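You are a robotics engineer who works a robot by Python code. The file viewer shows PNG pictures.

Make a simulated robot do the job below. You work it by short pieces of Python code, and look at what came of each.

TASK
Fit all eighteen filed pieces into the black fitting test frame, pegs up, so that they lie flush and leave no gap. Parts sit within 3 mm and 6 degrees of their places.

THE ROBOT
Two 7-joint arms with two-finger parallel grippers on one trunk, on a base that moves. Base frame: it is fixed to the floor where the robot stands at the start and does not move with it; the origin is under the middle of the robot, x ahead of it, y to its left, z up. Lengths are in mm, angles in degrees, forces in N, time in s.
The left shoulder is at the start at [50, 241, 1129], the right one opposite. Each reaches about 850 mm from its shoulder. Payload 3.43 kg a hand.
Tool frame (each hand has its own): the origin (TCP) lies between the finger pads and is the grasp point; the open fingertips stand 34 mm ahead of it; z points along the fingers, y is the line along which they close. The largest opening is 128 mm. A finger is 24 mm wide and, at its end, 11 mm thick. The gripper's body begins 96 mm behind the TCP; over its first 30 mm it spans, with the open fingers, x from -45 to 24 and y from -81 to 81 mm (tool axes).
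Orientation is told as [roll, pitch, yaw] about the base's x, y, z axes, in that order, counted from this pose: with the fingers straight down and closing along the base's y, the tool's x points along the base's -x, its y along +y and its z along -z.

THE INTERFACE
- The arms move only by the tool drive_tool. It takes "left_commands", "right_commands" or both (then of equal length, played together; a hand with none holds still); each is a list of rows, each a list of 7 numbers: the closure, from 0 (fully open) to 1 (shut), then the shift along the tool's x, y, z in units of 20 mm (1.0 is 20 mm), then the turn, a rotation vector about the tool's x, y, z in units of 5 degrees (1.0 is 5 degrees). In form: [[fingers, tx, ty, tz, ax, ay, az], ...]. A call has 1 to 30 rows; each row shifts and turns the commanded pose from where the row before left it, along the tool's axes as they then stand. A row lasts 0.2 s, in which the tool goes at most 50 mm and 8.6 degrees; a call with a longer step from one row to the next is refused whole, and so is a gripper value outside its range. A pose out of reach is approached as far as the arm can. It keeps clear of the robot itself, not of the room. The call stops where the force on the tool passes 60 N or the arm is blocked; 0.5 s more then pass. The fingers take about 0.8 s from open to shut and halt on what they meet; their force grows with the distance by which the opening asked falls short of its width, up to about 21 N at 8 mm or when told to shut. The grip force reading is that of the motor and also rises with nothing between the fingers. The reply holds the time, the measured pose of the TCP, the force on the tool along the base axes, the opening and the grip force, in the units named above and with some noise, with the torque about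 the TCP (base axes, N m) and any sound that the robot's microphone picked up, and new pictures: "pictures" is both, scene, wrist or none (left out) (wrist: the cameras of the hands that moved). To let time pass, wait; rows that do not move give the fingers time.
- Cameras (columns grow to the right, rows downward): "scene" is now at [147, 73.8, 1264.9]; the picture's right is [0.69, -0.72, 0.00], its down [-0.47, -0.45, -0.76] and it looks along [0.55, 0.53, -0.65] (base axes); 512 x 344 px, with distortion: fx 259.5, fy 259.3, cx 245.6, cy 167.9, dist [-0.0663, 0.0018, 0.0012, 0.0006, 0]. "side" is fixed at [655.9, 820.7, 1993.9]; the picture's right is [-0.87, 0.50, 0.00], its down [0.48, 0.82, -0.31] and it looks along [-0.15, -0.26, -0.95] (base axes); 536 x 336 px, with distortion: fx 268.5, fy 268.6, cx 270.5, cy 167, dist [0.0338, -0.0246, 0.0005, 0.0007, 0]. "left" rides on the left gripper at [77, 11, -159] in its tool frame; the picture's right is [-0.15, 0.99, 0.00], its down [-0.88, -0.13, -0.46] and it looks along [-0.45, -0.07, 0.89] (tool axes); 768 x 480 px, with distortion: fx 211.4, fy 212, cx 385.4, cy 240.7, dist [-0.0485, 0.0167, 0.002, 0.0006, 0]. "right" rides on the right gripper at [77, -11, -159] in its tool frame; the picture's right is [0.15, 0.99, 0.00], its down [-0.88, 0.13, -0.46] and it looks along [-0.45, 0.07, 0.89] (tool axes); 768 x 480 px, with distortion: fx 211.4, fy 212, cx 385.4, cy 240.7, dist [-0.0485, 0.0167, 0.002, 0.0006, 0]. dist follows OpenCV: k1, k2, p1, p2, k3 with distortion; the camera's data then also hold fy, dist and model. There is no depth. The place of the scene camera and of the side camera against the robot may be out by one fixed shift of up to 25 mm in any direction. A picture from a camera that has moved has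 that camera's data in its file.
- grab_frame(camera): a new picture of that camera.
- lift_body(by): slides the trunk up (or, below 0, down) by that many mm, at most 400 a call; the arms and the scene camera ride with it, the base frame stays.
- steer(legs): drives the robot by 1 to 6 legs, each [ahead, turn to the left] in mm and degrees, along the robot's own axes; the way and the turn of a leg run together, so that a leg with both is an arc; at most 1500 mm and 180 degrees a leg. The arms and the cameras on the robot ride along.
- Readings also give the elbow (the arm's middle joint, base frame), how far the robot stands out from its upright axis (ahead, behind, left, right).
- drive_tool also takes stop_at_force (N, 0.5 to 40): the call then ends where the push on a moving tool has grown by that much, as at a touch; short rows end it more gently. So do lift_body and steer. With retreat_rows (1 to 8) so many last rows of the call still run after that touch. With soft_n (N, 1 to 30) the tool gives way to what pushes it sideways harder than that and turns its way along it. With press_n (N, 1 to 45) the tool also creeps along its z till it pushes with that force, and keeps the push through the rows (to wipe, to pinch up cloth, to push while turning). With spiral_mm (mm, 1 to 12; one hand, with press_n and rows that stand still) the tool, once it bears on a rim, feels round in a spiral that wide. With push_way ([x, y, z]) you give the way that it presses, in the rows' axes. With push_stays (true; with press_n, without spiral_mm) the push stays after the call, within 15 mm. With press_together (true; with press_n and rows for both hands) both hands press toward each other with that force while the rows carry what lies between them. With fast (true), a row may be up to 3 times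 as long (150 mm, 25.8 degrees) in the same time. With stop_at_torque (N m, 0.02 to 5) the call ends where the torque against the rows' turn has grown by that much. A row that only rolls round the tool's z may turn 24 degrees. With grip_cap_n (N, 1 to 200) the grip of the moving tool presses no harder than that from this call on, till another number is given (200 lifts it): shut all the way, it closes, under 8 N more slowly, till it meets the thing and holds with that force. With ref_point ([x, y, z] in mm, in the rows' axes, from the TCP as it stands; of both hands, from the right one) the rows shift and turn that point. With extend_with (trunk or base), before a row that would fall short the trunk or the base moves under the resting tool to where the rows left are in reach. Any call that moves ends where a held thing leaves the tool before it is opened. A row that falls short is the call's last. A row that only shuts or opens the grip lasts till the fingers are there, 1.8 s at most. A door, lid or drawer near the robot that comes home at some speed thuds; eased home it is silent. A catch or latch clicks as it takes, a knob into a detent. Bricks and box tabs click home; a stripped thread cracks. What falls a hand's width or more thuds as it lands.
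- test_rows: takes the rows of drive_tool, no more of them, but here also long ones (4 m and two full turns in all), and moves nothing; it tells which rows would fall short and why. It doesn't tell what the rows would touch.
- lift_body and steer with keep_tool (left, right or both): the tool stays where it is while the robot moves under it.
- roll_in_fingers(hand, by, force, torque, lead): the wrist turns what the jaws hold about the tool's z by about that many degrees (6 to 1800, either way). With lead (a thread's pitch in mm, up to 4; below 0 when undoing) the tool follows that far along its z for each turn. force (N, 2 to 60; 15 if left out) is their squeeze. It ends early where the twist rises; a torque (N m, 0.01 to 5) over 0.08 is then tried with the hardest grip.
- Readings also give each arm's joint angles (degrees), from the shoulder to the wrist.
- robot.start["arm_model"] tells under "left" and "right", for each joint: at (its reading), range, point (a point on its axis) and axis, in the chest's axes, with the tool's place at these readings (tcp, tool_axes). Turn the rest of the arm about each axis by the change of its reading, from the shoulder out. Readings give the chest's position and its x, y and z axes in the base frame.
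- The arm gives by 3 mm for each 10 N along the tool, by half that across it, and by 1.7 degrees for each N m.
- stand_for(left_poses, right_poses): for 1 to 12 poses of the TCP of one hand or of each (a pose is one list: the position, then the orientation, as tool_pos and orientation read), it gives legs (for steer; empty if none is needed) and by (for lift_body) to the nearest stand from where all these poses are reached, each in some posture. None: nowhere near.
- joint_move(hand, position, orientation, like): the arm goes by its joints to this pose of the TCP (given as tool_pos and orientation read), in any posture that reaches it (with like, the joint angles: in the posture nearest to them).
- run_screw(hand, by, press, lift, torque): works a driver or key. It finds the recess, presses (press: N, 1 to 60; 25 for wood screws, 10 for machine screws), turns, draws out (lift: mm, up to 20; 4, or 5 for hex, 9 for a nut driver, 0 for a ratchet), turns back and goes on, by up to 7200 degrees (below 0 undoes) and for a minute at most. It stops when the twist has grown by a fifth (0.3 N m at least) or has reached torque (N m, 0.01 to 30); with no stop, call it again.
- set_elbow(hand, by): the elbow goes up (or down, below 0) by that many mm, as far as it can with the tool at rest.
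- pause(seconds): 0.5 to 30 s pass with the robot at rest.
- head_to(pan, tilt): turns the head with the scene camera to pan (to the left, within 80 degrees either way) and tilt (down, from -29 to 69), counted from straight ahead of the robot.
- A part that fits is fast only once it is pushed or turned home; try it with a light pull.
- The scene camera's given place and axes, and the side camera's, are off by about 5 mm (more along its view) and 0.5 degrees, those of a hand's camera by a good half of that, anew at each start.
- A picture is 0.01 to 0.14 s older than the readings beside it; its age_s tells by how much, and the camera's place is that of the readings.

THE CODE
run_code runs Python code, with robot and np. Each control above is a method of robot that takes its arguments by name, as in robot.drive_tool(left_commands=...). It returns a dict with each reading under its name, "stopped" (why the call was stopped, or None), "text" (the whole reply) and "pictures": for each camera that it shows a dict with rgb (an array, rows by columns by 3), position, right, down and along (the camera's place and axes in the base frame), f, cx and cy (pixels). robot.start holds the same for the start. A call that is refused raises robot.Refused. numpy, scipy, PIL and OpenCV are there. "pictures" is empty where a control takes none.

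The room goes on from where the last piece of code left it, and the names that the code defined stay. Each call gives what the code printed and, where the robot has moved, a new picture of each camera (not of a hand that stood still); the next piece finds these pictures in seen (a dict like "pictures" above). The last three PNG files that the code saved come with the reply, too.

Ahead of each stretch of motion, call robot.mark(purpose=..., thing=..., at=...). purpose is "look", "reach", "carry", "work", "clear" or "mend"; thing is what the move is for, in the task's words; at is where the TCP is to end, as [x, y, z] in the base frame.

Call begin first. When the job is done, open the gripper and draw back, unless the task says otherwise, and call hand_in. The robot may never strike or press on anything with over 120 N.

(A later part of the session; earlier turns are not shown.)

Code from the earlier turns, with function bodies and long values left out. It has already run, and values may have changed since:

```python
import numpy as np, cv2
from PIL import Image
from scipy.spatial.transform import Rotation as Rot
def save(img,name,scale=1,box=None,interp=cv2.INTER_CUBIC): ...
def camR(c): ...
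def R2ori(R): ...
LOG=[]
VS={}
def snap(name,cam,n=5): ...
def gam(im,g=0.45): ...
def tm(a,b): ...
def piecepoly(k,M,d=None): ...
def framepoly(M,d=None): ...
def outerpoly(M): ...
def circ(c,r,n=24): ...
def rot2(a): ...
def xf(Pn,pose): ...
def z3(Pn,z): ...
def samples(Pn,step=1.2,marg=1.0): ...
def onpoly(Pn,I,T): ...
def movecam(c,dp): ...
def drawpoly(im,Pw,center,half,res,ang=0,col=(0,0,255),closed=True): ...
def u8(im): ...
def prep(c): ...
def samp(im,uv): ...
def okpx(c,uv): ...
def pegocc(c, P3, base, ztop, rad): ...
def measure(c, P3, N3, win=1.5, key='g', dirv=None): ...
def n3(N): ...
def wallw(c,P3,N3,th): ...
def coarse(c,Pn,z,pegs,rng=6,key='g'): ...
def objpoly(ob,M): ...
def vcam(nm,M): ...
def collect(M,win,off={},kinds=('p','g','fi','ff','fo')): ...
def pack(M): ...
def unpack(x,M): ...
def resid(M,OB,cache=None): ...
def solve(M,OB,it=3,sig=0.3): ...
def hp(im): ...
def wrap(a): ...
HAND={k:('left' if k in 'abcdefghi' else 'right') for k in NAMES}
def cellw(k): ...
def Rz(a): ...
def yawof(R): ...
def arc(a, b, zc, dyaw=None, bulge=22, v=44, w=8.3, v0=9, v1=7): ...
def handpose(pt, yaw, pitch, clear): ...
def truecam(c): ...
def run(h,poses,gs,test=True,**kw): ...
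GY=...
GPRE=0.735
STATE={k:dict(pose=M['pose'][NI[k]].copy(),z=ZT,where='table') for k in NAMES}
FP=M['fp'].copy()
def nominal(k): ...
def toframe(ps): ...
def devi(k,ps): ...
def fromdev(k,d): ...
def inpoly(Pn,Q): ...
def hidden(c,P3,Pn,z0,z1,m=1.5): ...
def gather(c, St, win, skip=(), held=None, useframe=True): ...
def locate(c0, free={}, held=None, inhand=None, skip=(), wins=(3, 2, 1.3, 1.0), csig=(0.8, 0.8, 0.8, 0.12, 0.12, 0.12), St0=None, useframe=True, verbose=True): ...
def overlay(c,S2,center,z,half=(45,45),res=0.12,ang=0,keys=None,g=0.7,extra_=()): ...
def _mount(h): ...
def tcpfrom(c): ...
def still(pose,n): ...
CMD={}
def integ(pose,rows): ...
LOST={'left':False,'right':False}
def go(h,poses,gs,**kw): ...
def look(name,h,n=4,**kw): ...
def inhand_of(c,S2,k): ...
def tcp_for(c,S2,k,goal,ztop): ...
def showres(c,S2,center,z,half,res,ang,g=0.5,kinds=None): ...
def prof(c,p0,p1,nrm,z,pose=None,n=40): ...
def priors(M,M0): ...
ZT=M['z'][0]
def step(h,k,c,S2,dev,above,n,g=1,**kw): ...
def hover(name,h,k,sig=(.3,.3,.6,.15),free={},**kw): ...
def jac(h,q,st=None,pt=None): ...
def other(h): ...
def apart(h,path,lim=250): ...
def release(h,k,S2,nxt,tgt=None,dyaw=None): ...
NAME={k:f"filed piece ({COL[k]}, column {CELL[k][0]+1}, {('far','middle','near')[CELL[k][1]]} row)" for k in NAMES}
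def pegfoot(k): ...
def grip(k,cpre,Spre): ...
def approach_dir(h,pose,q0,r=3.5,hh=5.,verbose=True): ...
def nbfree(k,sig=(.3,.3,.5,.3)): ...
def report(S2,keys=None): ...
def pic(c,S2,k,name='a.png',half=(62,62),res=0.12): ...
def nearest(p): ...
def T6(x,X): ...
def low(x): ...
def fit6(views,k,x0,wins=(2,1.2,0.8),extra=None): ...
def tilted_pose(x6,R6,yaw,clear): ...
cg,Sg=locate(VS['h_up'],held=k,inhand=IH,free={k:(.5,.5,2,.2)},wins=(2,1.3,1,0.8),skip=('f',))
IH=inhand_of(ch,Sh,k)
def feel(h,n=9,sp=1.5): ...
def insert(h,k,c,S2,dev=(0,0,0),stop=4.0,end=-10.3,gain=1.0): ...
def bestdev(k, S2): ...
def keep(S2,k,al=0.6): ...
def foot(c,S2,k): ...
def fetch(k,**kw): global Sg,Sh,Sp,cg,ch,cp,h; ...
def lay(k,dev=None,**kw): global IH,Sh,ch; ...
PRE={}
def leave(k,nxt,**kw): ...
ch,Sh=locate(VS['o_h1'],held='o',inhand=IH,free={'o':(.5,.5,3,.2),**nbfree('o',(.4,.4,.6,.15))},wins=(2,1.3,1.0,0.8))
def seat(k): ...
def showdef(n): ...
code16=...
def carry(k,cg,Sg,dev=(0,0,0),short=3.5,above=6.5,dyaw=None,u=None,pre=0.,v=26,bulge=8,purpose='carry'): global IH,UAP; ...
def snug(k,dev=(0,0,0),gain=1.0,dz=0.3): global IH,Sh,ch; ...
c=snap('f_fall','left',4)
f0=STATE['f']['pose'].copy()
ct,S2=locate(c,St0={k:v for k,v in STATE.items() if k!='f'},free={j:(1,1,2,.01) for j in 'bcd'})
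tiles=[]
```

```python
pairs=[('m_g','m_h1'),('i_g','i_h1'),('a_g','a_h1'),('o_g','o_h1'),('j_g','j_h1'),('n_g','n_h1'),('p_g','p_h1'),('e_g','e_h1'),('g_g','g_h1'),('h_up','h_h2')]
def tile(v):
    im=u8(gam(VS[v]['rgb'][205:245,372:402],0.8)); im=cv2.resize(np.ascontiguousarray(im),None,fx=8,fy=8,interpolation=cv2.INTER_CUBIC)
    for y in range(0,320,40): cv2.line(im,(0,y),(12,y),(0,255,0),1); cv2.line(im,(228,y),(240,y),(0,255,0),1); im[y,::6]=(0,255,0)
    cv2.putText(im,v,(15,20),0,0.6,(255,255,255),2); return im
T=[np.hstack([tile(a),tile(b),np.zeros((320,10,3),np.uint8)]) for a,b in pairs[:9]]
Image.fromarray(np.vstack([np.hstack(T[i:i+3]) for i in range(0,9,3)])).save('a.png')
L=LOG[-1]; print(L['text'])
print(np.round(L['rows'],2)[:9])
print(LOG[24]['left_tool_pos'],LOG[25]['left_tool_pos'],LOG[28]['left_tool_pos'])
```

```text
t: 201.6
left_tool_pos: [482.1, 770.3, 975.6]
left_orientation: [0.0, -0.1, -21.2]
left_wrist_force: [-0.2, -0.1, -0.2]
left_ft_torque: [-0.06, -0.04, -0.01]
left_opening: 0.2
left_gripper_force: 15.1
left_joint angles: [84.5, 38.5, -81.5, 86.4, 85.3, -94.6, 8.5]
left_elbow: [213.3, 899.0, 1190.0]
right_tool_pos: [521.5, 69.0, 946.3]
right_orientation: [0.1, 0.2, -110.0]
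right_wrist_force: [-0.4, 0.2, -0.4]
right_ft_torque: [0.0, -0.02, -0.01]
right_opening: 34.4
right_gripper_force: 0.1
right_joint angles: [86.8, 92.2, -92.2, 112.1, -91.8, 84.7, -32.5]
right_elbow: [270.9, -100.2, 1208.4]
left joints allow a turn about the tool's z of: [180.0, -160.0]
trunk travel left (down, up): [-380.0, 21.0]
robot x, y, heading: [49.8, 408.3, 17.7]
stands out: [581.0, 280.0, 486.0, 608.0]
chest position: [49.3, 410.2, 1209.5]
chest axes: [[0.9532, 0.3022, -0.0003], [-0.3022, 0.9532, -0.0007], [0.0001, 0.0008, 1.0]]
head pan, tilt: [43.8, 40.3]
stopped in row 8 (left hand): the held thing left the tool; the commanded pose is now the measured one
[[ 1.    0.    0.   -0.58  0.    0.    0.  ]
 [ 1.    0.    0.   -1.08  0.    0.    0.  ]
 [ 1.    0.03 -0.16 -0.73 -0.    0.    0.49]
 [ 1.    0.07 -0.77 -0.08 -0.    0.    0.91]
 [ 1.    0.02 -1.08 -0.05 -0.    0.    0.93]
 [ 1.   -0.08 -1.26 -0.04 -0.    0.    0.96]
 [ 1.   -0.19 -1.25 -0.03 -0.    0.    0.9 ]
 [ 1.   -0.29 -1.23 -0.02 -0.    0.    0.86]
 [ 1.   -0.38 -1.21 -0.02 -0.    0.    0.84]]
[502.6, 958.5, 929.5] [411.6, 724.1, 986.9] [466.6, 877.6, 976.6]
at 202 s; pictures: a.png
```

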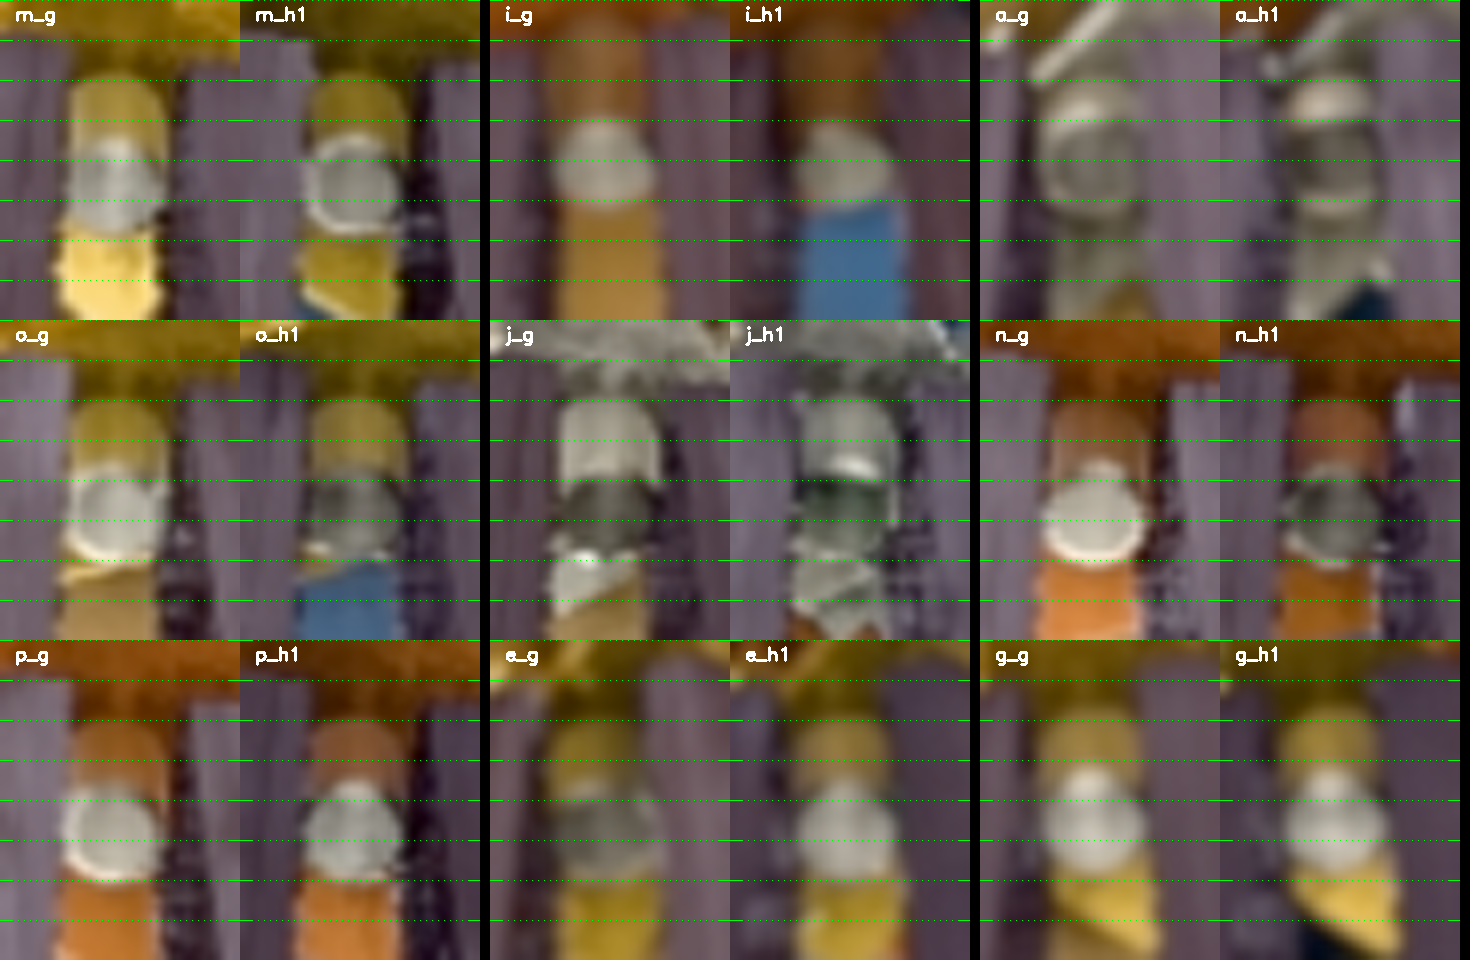

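```python
code16=code16.replace('v=26,bulge=8','v=34,bulge=8')+'''
def regrip(k,c,yaw=None):
    h=HAND[k]; n=sum(1 for v in VS if v.startswith(k+'_pre'))+1
    ct,S2=locate(c,free={k:(3,3,8,.01)},wins=(4,3,2,1.3,1.0)); STATE[k]['pose']=S2[k]['pose'].copy(); print(S2[k])
    CMD[h]=tcpfrom(ct); LOST[h]=False; a=CMD[h]
    GY[k]=(R2ori(a[1])[2] if yaw is None else yaw,0); b=handpose(pegfoot(k),*GY[k],22)
    rv=Rot.from_matrix(a[1].T@b[1]).as_rotvec(); d=np.linalg.norm((b[0]-a[0])[:2]); m=max(5,int(np.ceil(d/24))+3)
    t=np.linspace(0,1,m+1); s=np.clip(t*m/(m-1),0,1); s=3*s**2-2*s**3; z=t**2.2
    path=[(np.r_[a[0][:2]+(b[0]-a[0])[:2]*si,a[0][2]+(b[0]-a[0])[2]*zi],a[1]@Rot.from_rotvec(rv*si).as_matrix()) for si,zi in zip(s,z)]
    robot.mark(purpose='mend',thing=NAME[k]+' that slipped onto the bench',at=handpose(pegfoot(k),*GY[k],2.7)[0].round(1).tolist())
    go(h,path,GPRE)
    PRE[k]=look(k+'_pre%d'%n,h,free={k:(1,1,2,.01)}); foot(*PRE[k],k)
'''
open('lib16.py','w').write(code16); exec(code16)
STATE['f'].update(pose=f0+[-3.3,-2.6,-3],z=ZT,where='table')
regrip('f',c,yaw=-10)
fetch('f')
```

```text
cam corr [ 0.81 -1.29  0.12  0.24  0.11 -0.12] sd [0.31 0.21 0.25] dil [ 0.47 -0.02  0.   -0.04] n 1510 med 0.2 a:32/0.11 b:182/0.17 c:156/0.19 d:192/0.27 e:30/0.31 f:165/0.18 g:44/0.28 h:62/0.12 i:38/0.16 m:82/0.23 n:54/0.20 o:30/0.13 p:53/0.09 fi:6/3.20 fo:72/0.07
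    f shift [ 1.71  1.01 -3.37 -0.  ] sd [0.24 0.18 0.46 0.01]
{'pose': array([492.55, 847.54,  18.32]), 'z': np.float64(891.2824032677954), 'where': 'table'}
[left 7 rows] t=203.4 pos=[491.7 845.  948.1] err=[-0.8 -2.5  0.8] rerr=[-0.21 -0.06  0.3 ] F=[0.3, 0.1, 0.4] open=34.3 grip=0.0 q=[81.4, 41.6, -80.9, 75.8, 83.1, -91.7, 6.2] chest=[48.5, 409.3, 1210.6] []
  cam corr [-0.26  0.12  0.57  0.03  0.18 -0.1 ] sd [0.36 0.22 0.34] dil [0.   0.   0.   0.12] n 965 med 0.28 b:164/0.28 c:120/0.36 d:192/0.27 f:118/0.22 h:40/0.36 i:38/0.20 m:82/0.24 o:30/0.30
    f shift [0.16 0.03 0.1  0.  ] sd [0.28 0.24 0.58 0.01]
  tcp by camera [491.28 847.16 948.51] [-0.17  0.15 -9.74] minus reading [-0.42  2.16  0.41] minus cmd [-1.27 -0.38  1.23] [-0.14  0.17  0.26]
  peg foot in tool axes [-1.49  0.81 57.22]
[left 5 rows] t=205.3 pos=[494.5 847.  926.4] err=[ 1.7 -1.2 -1.6] rerr=[ 0.36 -0.26 -0.06] F=[0.3, 0.3, -0.7] open=12.3 grip=20.6 q=[79.5, 41.2, -81.3, 75.1, 81.6, -89.4, 6.0] chest=[48.6, 409.4, 1210.6] []
  cam corr [ 2.17 -0.07  1.38 -0.07 -0.    0.02] sd [0.33 0.22 0.33] dil [0.   0.   0.   0.03] n 766 med 0.3 b:163/0.33 c:87/0.38 d:192/0.23 f:109/0.78 i:38/0.32 m:82/0.23
    f shift [-0.11 -0.15  0.48  0.  ] sd [0.31 0.3  0.56 0.01]
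  tcp by camera [493.   847.58 927.57] [ 0.25 -0.1  -9.74] minus reading [-1.5   0.58  1.17] minus cmd [-0.81 -0.9   0.51] [ 0.12 -0.01  0.19]
  peg foot in tool axes [ 0.44 -0.38 36.29]
  approach [ 0.64 -0.77] frame axes [1.   0.07] q [ 86.   0. -90.  91.  86. -90.  -9.] dq [-0.44 -0.61 -0.43 -0.97 -0.45  0.45] margin [45.   2.2 44.8  2.3 44.3 35.8] dz [-0.09 -0.   -0.09 -0.01 -0.09  0.09]
[left 19 rows] t=209.5 pos=[429.8 451.6 949.4] err=[ 1.6  0.4 -1.9] rerr=[-0.08 -0.16 -0.27] F=[-0.3, 0.2, -1.7] open=12.3 grip=20.4 q=[82.5, 0.6, -86.4, 91.9, 82.2, -93.6, -9.3] chest=[49.9, 410.2, 1209.0] []
  cam corr [ 0.73  0.16  0.92  0.03  0.   -0.14] sd [0.21 0.24 0.12] dil [-0.08 -0.01 -0.02  0.13  0.15  0.13  0.06  0.14] n 1821 med 0.18 a:43/0.12 e:46/0.17 f:97/0.21 g:112/0.15 h:80/0.13 i:30/0.19 k:149/0.11 l:139/0.11 m:38/0.12 n:52/0.18 o:30/0.20 p:50/0.05 fi:204/0.91 ff:176/0.17 fo:286/0.11
    f shift [-0.08 -0.26  0.36  0.02] sd [0.22 0.2  0.59 0.2 ]
    a shift [-0.02  0.08 -0.21  0.  ] sd [0.24 0.22 0.44 0.15]
    e shift [-0.   -0.02 -0.04  0.  ] sd [0.26 0.23 0.47 0.15]
    g shift [ 0.01  0.92 -0.28 -0.01] sd [0.16 0.14 0.3  0.15]
    p shift [-0.16  0.04 -0.24  0.  ] sd [0.23 0.25 0.36 0.15]
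  tcp by camera [430.09 451.13 950.15] [  0.46  -0.01 -82.62] minus reading [ 0.29 -0.47  0.75] minus cmd [ 1.85 -0.09 -1.1 ] [ 0.12 -0.2  -0.18]
  == f dev [-1.15  1.21  0.17] above rim 4.92
  placed: a[0.03, -0.37, 0.17]z+0.80 e[-0.35, 0.14, 0.52]z+0.80 g[-0.21, -0.02, -0.04]z+0.79 p[-0.07, -0.56, -0.0]z+0.80
  peg foot in tool axes [ 0.19 -0.5  36.26]
  aim [-0.03 -0.22  0.  ]
at 210 s; pictures: scene, left, side, a.png
```

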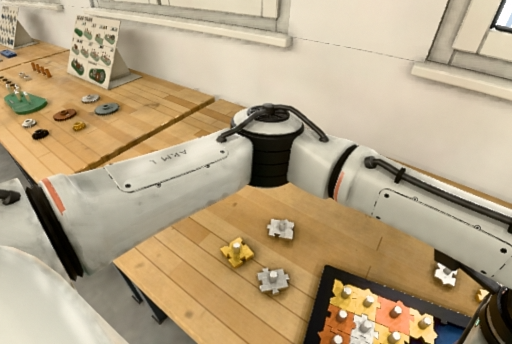

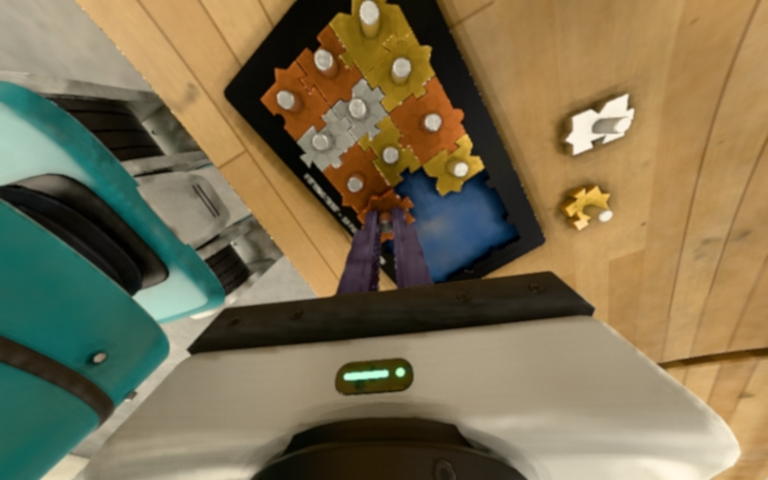

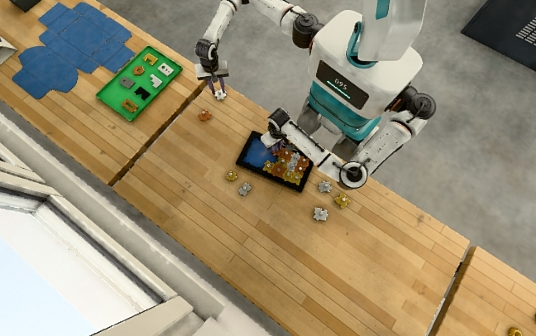

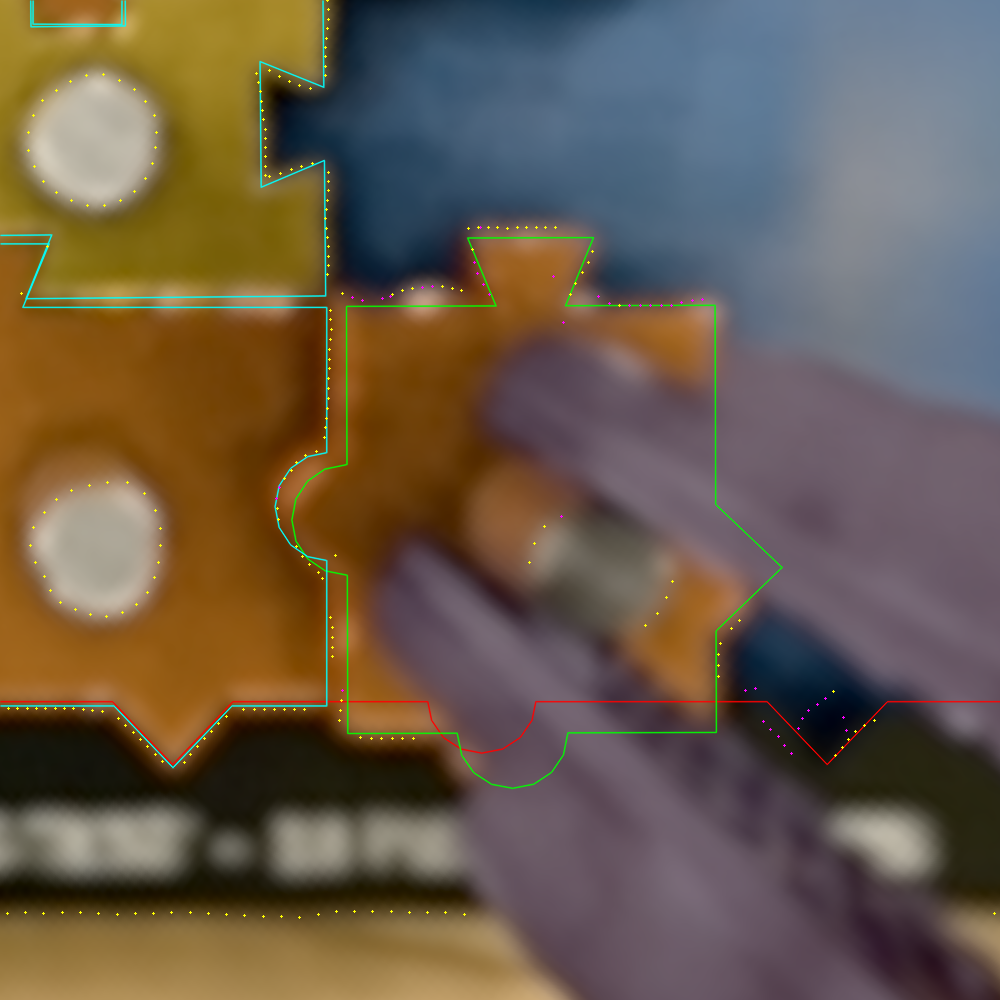

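```python
print(seat('f'))
```

```text
insert: correction [ 1.13 -1.43 -0.17] from 4.92
[left 12 rows] t=212.2 pos=[428.5 448.9 935.7] err=[-1.1 -0.5  0.8] rerr=[-0.3   0.02  0.19] F=[0.2, -0.4, -2.3] open=12.3 grip=21.1 q=[82.3, 0.5, -88.1, 91.8, 81.9, -91.8, -9.0] chest=[48.5, 410.3, 1205.4] []
  cam corr [ 0.56 -0.51  0.83 -0.04 -0.21 -0.01] sd [0.19 0.22 0.11] dil [-0.02  0.31 -0.02  0.16  0.17  0.15  0.03  0.1 ] n 1778 med 0.18 a:43/0.11 e:48/0.14 f:97/0.32 g:112/0.14 h:80/0.14 i:29/0.20 k:148/0.10 l:139/0.15 m:12/0.08 n:52/0.22 o:30/0.33 p:94/0.14 fi:177/0.32 ff:174/0.14 fo:264/0.11
    f shift [ 0.03 -0.03 -0.12  0.01] sd [0.18 0.18 0.49 0.15]
    a shift [ 0.02  0.06 -0.19 -0.  ] sd [0.21 0.19 0.39 0.1 ]
    e shift [ 0.08 -0.03 -0.07  0.  ] sd [0.22 0.2  0.41 0.1 ]
    g shift [ 0.02  0.43 -0.01 -0.  ] sd [0.14 0.13 0.28 0.1 ]
    p shift [-0.12  0.04 -0.16  0.  ] sd [0.17 0.21 0.3  0.1 ]
  tcp by camera [429.36 449.3  936.58] [  0.58  -0.12 -82.49] minus reading [0.86 0.4  0.88] minus cmd [ 1.19 -0.11  0.82] [-0.   -0.28  0.17]
  == f dev [ 0.02 -0.41  0.18] above rim -8.64
  placed: a[0.03, -0.33, 0.06]z+0.80 e[-0.28, 0.19, 0.47]z+0.80 g[-0.25, 0.03, 0.07]z+0.80 p[-0.12, -0.59, -0.06]z+0.80
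height -8.63578710401373
-8.63578710401373
at 212 s; pictures: scene, left, side, b.png
```

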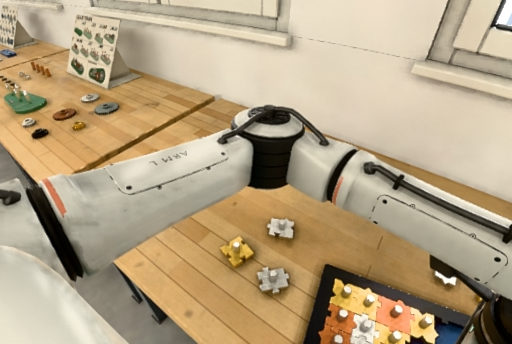

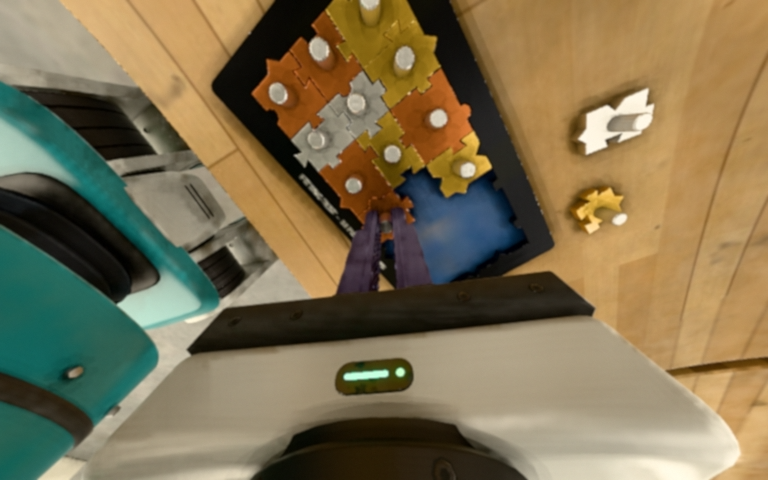

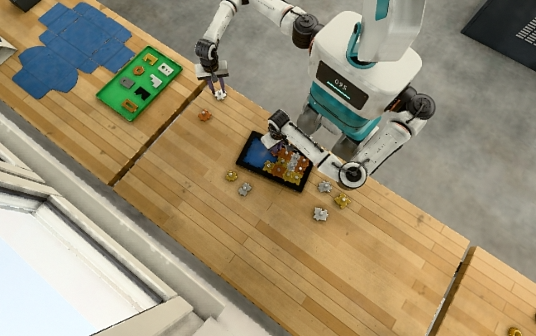

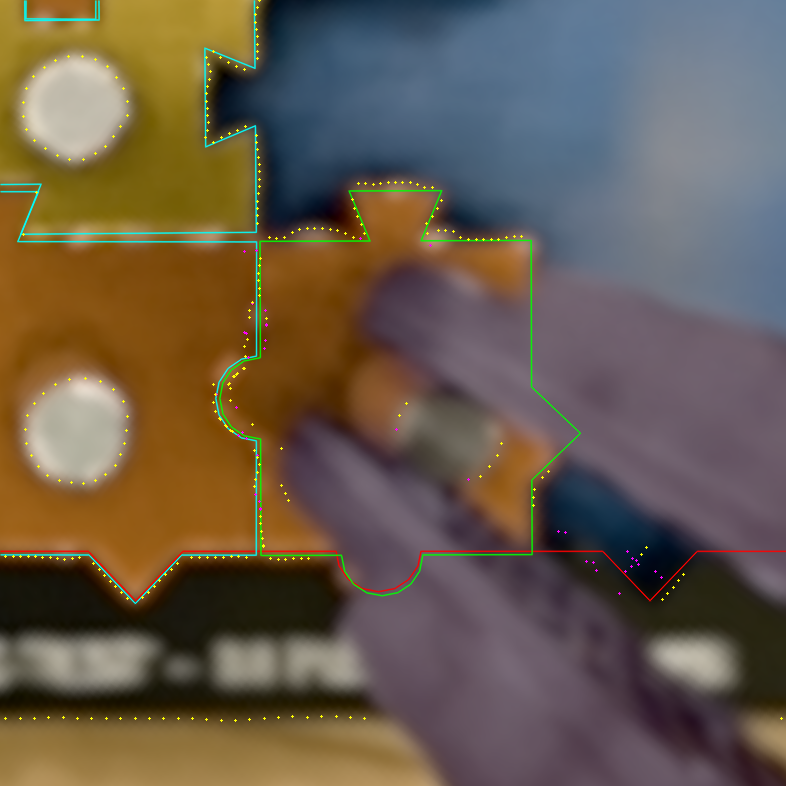

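```python
GY['c']=(-65,0)
leave('f','c')
fetch('c')
```

```text
[left 1 rows] t=212.9 pos=[428.5 448.9 935.8] err=[ 0.  -0.5 -0.2] rerr=[-0.21 -0.06  0.01] F=[0.0, -1.0, -0.5] open=22.2 grip=0.0 q=[82.3, 0.4, -88.1, 91.7, 81.9, -91.8, -9.1] chest=[48.4, 410.3, 1205.5] []
[left 13 rows] t=215.9 pos=[300.6 776.2 945.6] err=[ 1.4  0.7 -1.7] rerr=[-0.26  0.32  0.1 ] F=[1.4, -0.3, -0.4] open=34.2 grip=0.2 q=[76.1, 68.4, -79.9, 128.0, 84.5, -90.9, -23.3] chest=[49.2, 410.6, 1207.6] []
  cam corr [ 0.36 -0.05  0.19  0.   -0.04  0.  ] sd [0.46 0.44 0.41] dil [ 0.    0.    0.   -0.55] n 483 med 0.19 b:117/0.28 c:139/0.28 d:179/0.09
    c shift [ 1.25 -0.35 -0.56 -0.  ] sd [0.25 0.27 0.51 0.01]
  tcp by camera [300.33 776.85 945.32] [ -0.14  -0.07 -64.8 ] minus reading [-0.27  0.65 -0.28] minus cmd [ 1.14  1.38 -1.96] [-0.12  0.09  0.2 ]
  peg foot in tool axes [-1.54 -0.51 54.04]
[left 5 rows] t=217.7 pos=[299.8 773.1 928.4] err=[-1.2 -2.3  0.4] rerr=[-0.26  0.32 -0.1 ] F=[0.4, 0.2, 0.4] open=12.0 grip=21.1 q=[74.0, 67.7, -81.1, 128.0, 81.8, -89.0, -22.6] chest=[49.2, 410.6, 1207.6] []
  cam corr [-0.97 -0.46 -0.65 -0.03  0.13 -0.05] sd [0.47 0.44 0.52] dil [ 0.    0.    0.   -0.57] n 355 med 0.15 b:18/0.29 c:123/0.30 d:178/0.09
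    c shift [-0.46 -0.45  0.67 -0.  ] sd [0.35 0.33 0.52 0.01]
  tcp by camera [300.06 773.49 929.05] [ -0.17  -0.05 -64.97] minus reading [0.26 0.39 0.65] minus cmd [-0.07 -0.88 -0.4 ] [-0.21  0.21 -0.02]
  peg foot in tool axes [ 1.14  0.53 37.77]
  approach [ 0.82 -0.57] frame axes [0.95 0.32] q [ 87.  -7. -89.  65.  87. -90.  18.] dq [-0.45 -0.75 -0.32 -1.39 -0.29  0.47] margin [49.5  2.3 50.   2.4 44.5 41.7] dz [-0.09 -0.   -0.07 -0.01 -0.06  0.09]
[left 18 rows] t=221.7 pos=[522.3 461.2 951.4] err=[ 2.  -1.8 -1.3] rerr=[-0.03 -0.16 -0.14] F=[0.1, 0.5, -1.7] open=12.0 grip=20.7 q=[83.6, -6.4, -84.5, 65.7, 81.7, -92.7, 17.1] chest=[49.6, 411.5, 1207.8] []
  cam corr [ 1.26 -0.02 -0.02  0.12  0.01 -0.07] sd [0.24 0.26 0.12] dil [ 0.01  0.13  0.01 -0.4   0.39  0.02] n 1538 med 0.21 a:43/0.12 c:103/0.59 e:46/0.23 f:123/0.19 g:67/0.09 k:158/0.17 l:60/0.13 m:16/0.12 n:52/0.16 o:30/0.12 p:51/0.19 fi:164/0.60 ff:141/0.18 fo:260/0.13
    c shift [ 0.07  0.25 -0.37 -0.03] sd [0.26 0.24 0.66 0.2 ]
    g shift [-0.09  0.07 -0.13  0.01] sd [0.16 0.18 0.35 0.15]
    n shift [ 0.12 -0.18  0.04  0.  ] sd [0.23 0.22 0.34 0.15]
  tcp by camera [522.66 463.05 952.87] [ -0.15  -0.12 -36.98] minus reading [0.36 1.85 1.47] minus cmd [2.35 0.03 0.14] [-0.02 -0.07 -0.12]
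  == c dev [-1.12  1.35 -0.49] above rim 6.11
  placed: g[-0.23, -0.11, -0.07]z+0.81 n[-0.17, 0.06, -0.25]z+0.80
  peg foot in tool axes [ 1.23  0.77 37.79]
  aim [-0.09 -0.04  0.  ]
at 222 s; pictures: scene, left, side, a.png
```

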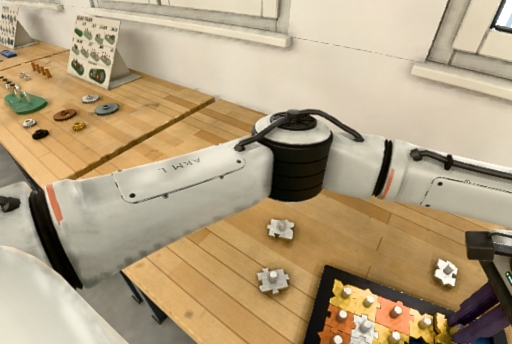

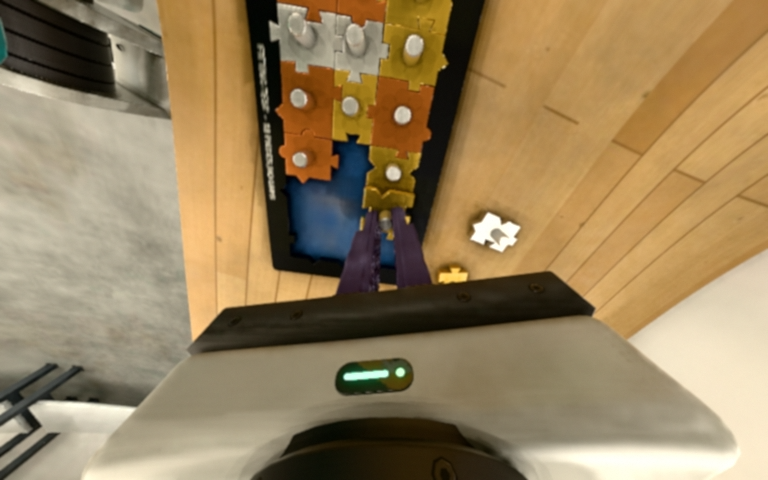

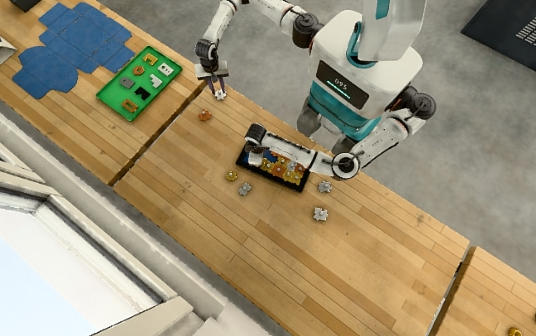

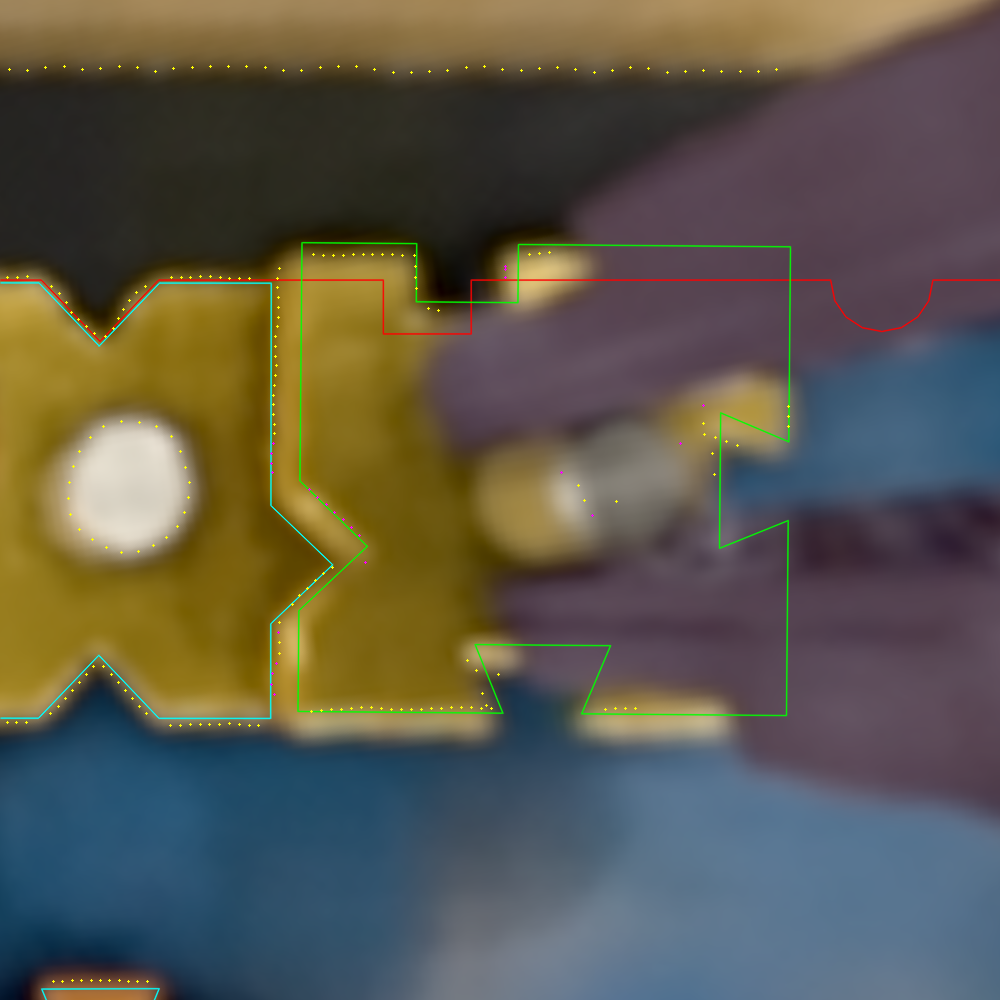

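```python
Sx={k:dict(v) for k,v in Sh.items()}
p,R=tcpfrom(ch); ft=R.T@(np.r_[Sh['c']['pose'][:2],Sh['c']['z']]-p)
Sx['c']['pose']=Sh['c']['pose']+np.r_[(R@np.array([-0.5,-0.7-ft[1],0]))[:2],0.3]
IH=inhand_of(ch,Sx,'c')
ch2,Sh2=hover('c_h1b','left','c',sig=(.4,.25,1.5,.2),free=nbfree('c',(.4,.4,.6,.15)),wins=(1.3,1.0,0.8)); foot(ch2,Sh2,'c')
pic(ch2,Sh2,'c',half=(45,45),res=0.1)
cg_=VS['c_g']; 
Sy={k:dict(v) for k,v in Sg.items()}
R_=camR(cg); ce=cg['position']+inhand_of(ch2,Sh2,'c')[0]@R_; ax=inhand_of(ch2,Sh2,'c')[1]@R_
Sy['c'].update(pose=np.r_[ce[:2],np.degrees(np.arctan2(ax[1],ax[0]))],z=ce[2]); print(Sy['c'],Sg['c'])
save(overlay(cg,Sy,ce[:2],ZT,(45,45),0.1,ang=Sy['c']['pose'][2],keys=['c']),'b.png')
```

```text
cam corr [ 1.25 -0.02 -0.03  0.11  0.01 -0.07] sd [0.24 0.26 0.12] dil [0.01 0.12 0.03 0.38 0.39 0.02] n 1546 med 0.21 a:43/0.13 c:109/0.31 e:46/0.21 f:123/0.18 g:68/0.09 k:158/0.17 l:60/0.14 m:16/0.13 n:52/0.15 o:30/0.11 p:51/0.19 fi:164/0.64 ff:141/0.24 fo:260/0.13
    c shift [-0.44  0.04  0.26 -0.01] sd [0.2  0.19 0.52 0.2 ]
    g shift [-0.1   0.07 -0.13  0.01] sd [0.16 0.18 0.35 0.15]
    n shift [ 0.12 -0.18  0.03  0.  ] sd [0.23 0.22 0.34 0.15]
  tcp by camera [522.66 463.05 952.87] [ -0.15  -0.12 -36.98] minus reading [0.36 1.85 1.47] minus cmd [1.76 0.03 0.1 ] [-0.02 -0.05 -0.09]
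  == c dev [-0.52 -0.26  0.08] above rim 6.1
  peg foot in tool axes [ 1.11 -0.94 37.8 ]
{'pose': array([298.66, 774.02, -81.7 ]), 'z': np.float64(891.2489435477486), 'where': 'table'} {'pose': array([299.97, 774.67, -81.89]), 'z': np.float64(891.2823273534157), 'where': 'table'}
at 222 s; pictures: a.png, b.png
```

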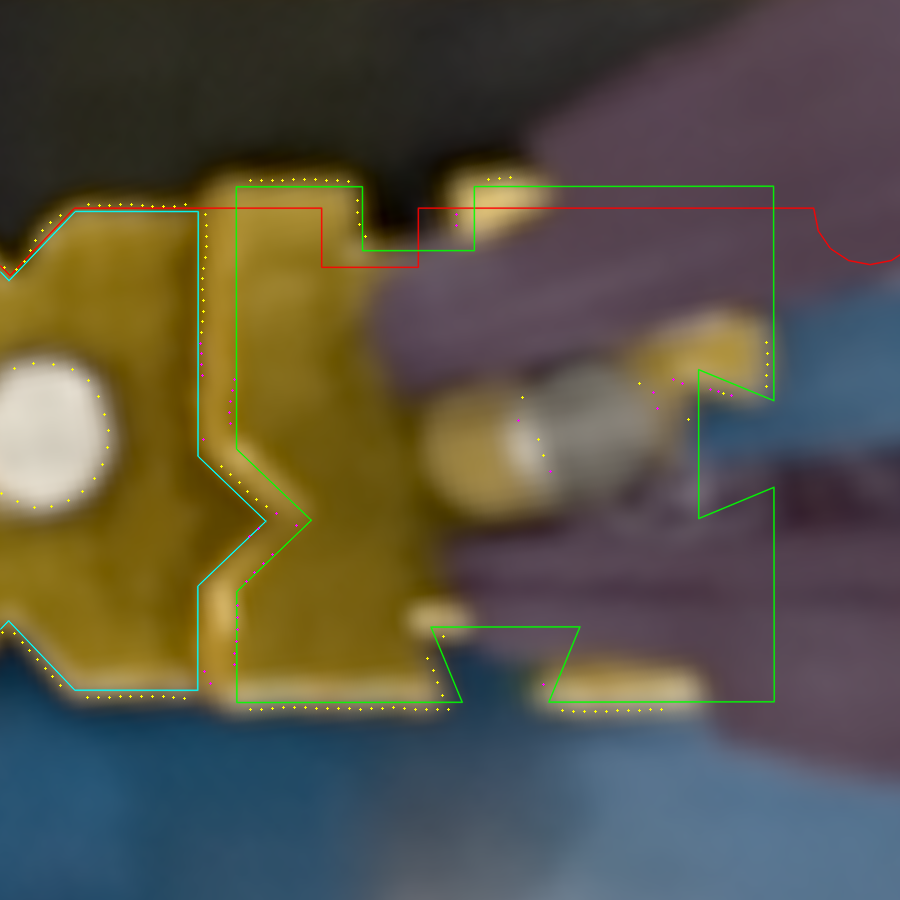

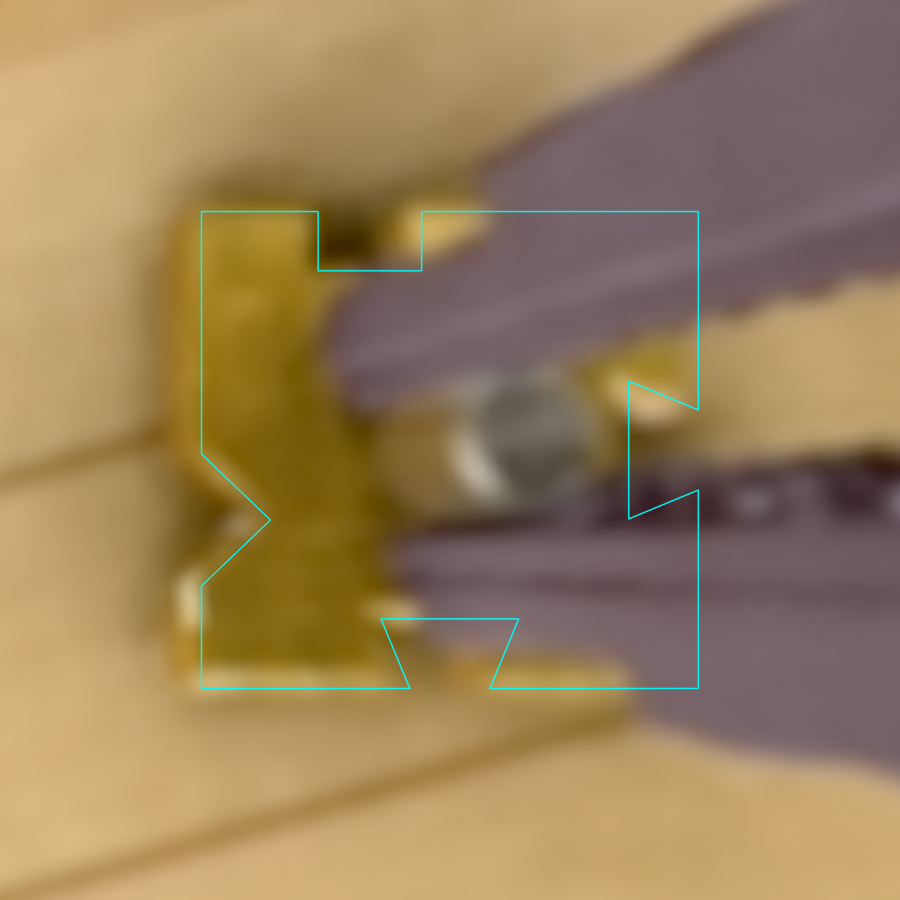

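```python
def refit(k,ftxy,dang=0.,name='b',sig=(.25,.25,1.2,.2),wins=(1.0,0.8)):
    global IH,ch,Sh
    Sx={j:dict(v) for j,v in Sh.items()}; p,R=tcpfrom(ch); ft=R.T@(np.r_[Sh[k]['pose'][:2],Sh[k]['z']]-p)
    Sx[k]['pose']=Sh[k]['pose']+np.r_[(R@np.r_[np.array(ftxy)-ft[:2],0])[:2],dang]; IH=inhand_of(ch,Sx,k)
    ch,Sh=hover(k+'_r'+name,HAND[k],k,sig=sig,free=nbfree(k,(.4,.4,.6,.15)),wins=wins); foot(ch,Sh,k)
    pic(ch,Sh,k,half=(45,45),res=0.1)
ch,Sh=ch2,Sh2
refit('c',(2.4,-0.6))
Sy={k:dict(v) for k,v in Sg.items()}
R_=camR(cg); ce=cg['position']+inhand_of(ch,Sh,'c')[0]@R_; ax=inhand_of(ch,Sh,'c')[1]@R_
Sy['c'].update(pose=np.r_[ce[:2],np.degrees(np.arctan2(ax[1],ax[0]))],z=ce[2]); print(Sy['c'])
save(overlay(cg,Sy,ce[:2],ZT,(45,45),0.1,ang=Sy['c']['pose'][2],keys=['c']),'b.png')
```

```text
cam corr [ 1.27 -0.02 -0.02  0.11  0.01 -0.07] sd [0.24 0.26 0.12] dil [ 0.01  0.13 -0.    0.32  0.38  0.02] n 1546 med 0.2 a:43/0.12 c:114/0.16 e:46/0.22 f:123/0.19 g:66/0.09 k:158/0.17 l:60/0.14 m:16/0.12 n:52/0.16 o:30/0.12 p:51/0.18 fi:163/0.61 ff:141/0.19 fo:260/0.13
    c shift [ 0.01 -0.13 -0.5   0.04] sd [0.14 0.14 0.4  0.19]
    g shift [-0.08  0.06 -0.13  0.01] sd [0.16 0.18 0.35 0.15]
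    n shift [ 0.13 -0.18  0.04  0.  ] sd [0.23 0.22 0.34 0.15]
  tcp by camera [522.66 463.05 952.87] [ -0.15  -0.12 -36.98] minus reading [0.36 1.85 1.47] minus cmd [1.33 0.02 0.08] [-0.01 -0.04 -0.07]
  == c dev [-1.73 -0.38 -0.43] above rim 6.14
  peg foot in tool axes [ 2.31 -0.7  37.76]
{'pose': array([298.36, 775.21, -82.2 ]), 'z': np.float64(891.2922851247442), 'where': 'table'}
at 222 s; pictures: a.png, b.png
```

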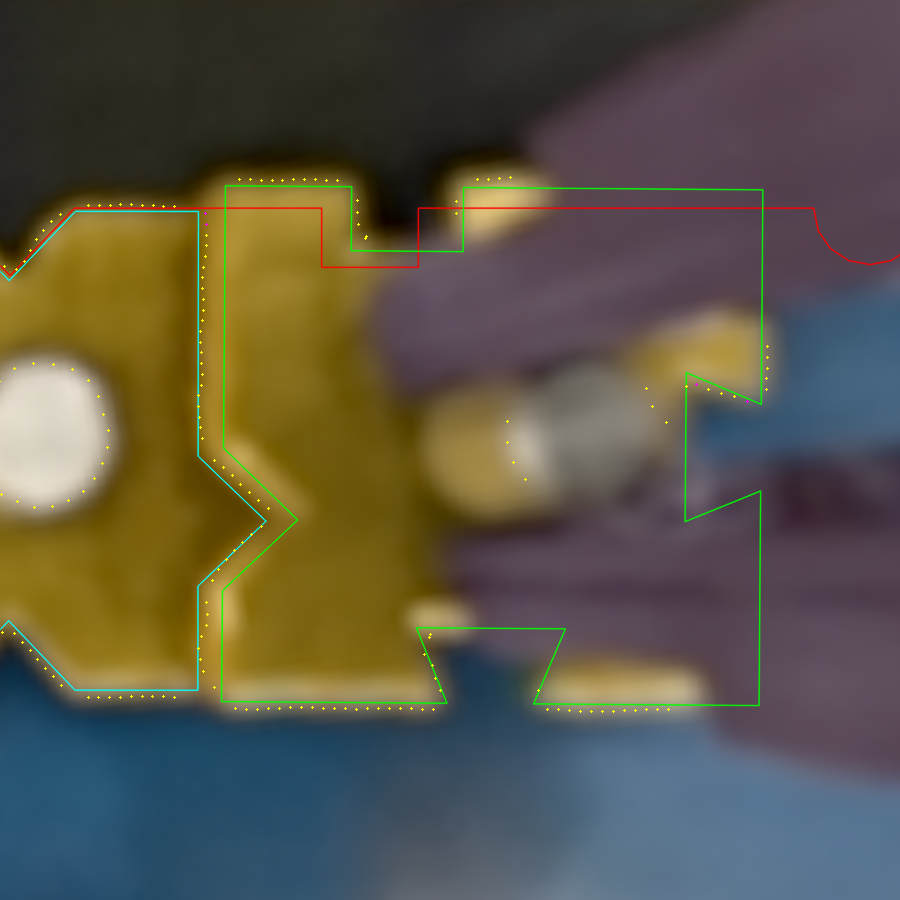

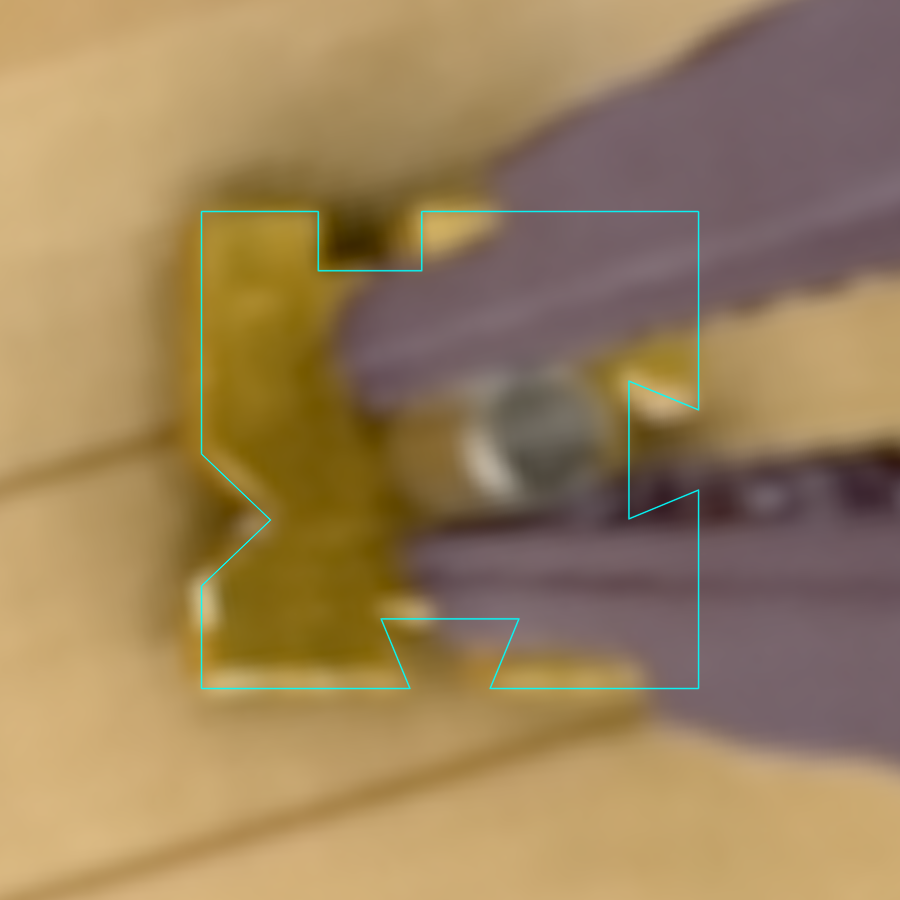

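```python
print(seat('c'))
```

```text
insert: correction [1.65 0.34 0.43] from 6.14
STOPPED stopped in row 9 (left hand): the force on the tool changed by as much as was asked; the commanded pose now lies on the row's line, as far along as the tool got
[left 12 rows] t=224.1 pos=[521.9 460.  945.7] err=[-2.  -1.9  9.3] rerr=[-0.21 -0.2  -0.05] F=[0.4, -2.5, -0.4] open=12.1 grip=20.9 q=[82.8, -6.4, -84.7, 66.0, 81.1, -92.2, 17.7] chest=[49.5, 411.4, 1207.7] ["stopped in row 9 (left hand): the force on the tool changed by as much as was asked; the commanded pose now lies on the row's line, as far along as the tool got"]
  cam corr [ 0.83  0.39  0.26  0.08  0.02 -0.06] sd [0.23 0.26 0.11] dil [0.08 0.14 0.04 0.34 0.34 0.02] n 1533 med 0.18 a:39/0.12 c:115/0.17 e:46/0.17 f:123/0.19 g:65/0.14 k:158/0.14 l:52/0.14 m:13/0.12 n:52/0.10 o:30/0.20 p:51/0.14 fi:163/0.46 ff:148/0.27 fo:253/0.15
    c shift [-0.15  0.04 -0.83 -0.  ] sd [0.14 0.14 0.37 0.15]
    g shift [-0.1   0.09 -0.16  0.  ] sd [0.15 0.17 0.33 0.1 ]
    n shift [ 0.07 -0.06  0.1   0.  ] sd [0.19 0.19 0.3  0.1 ]
  tcp by camera [522.17 461.87 946.73] [ -0.21  -0.24 -36.6 ] minus reading [0.27 1.87 1.03] minus cmd [-0.74 -0.05 10.37] [-0.13 -0.09 -0.1 ]
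  == c dev [-1.09 -1.59 -0.88] above rim 0.0
  placed: g[-0.31, -0.12, -0.17]z+0.80 n[-0.17, 0.08, -0.17]z+0.80
height 0.0022743149519328654
0.0022743149519328654
at 224 s; pictures: scene, left, side, b.png
```

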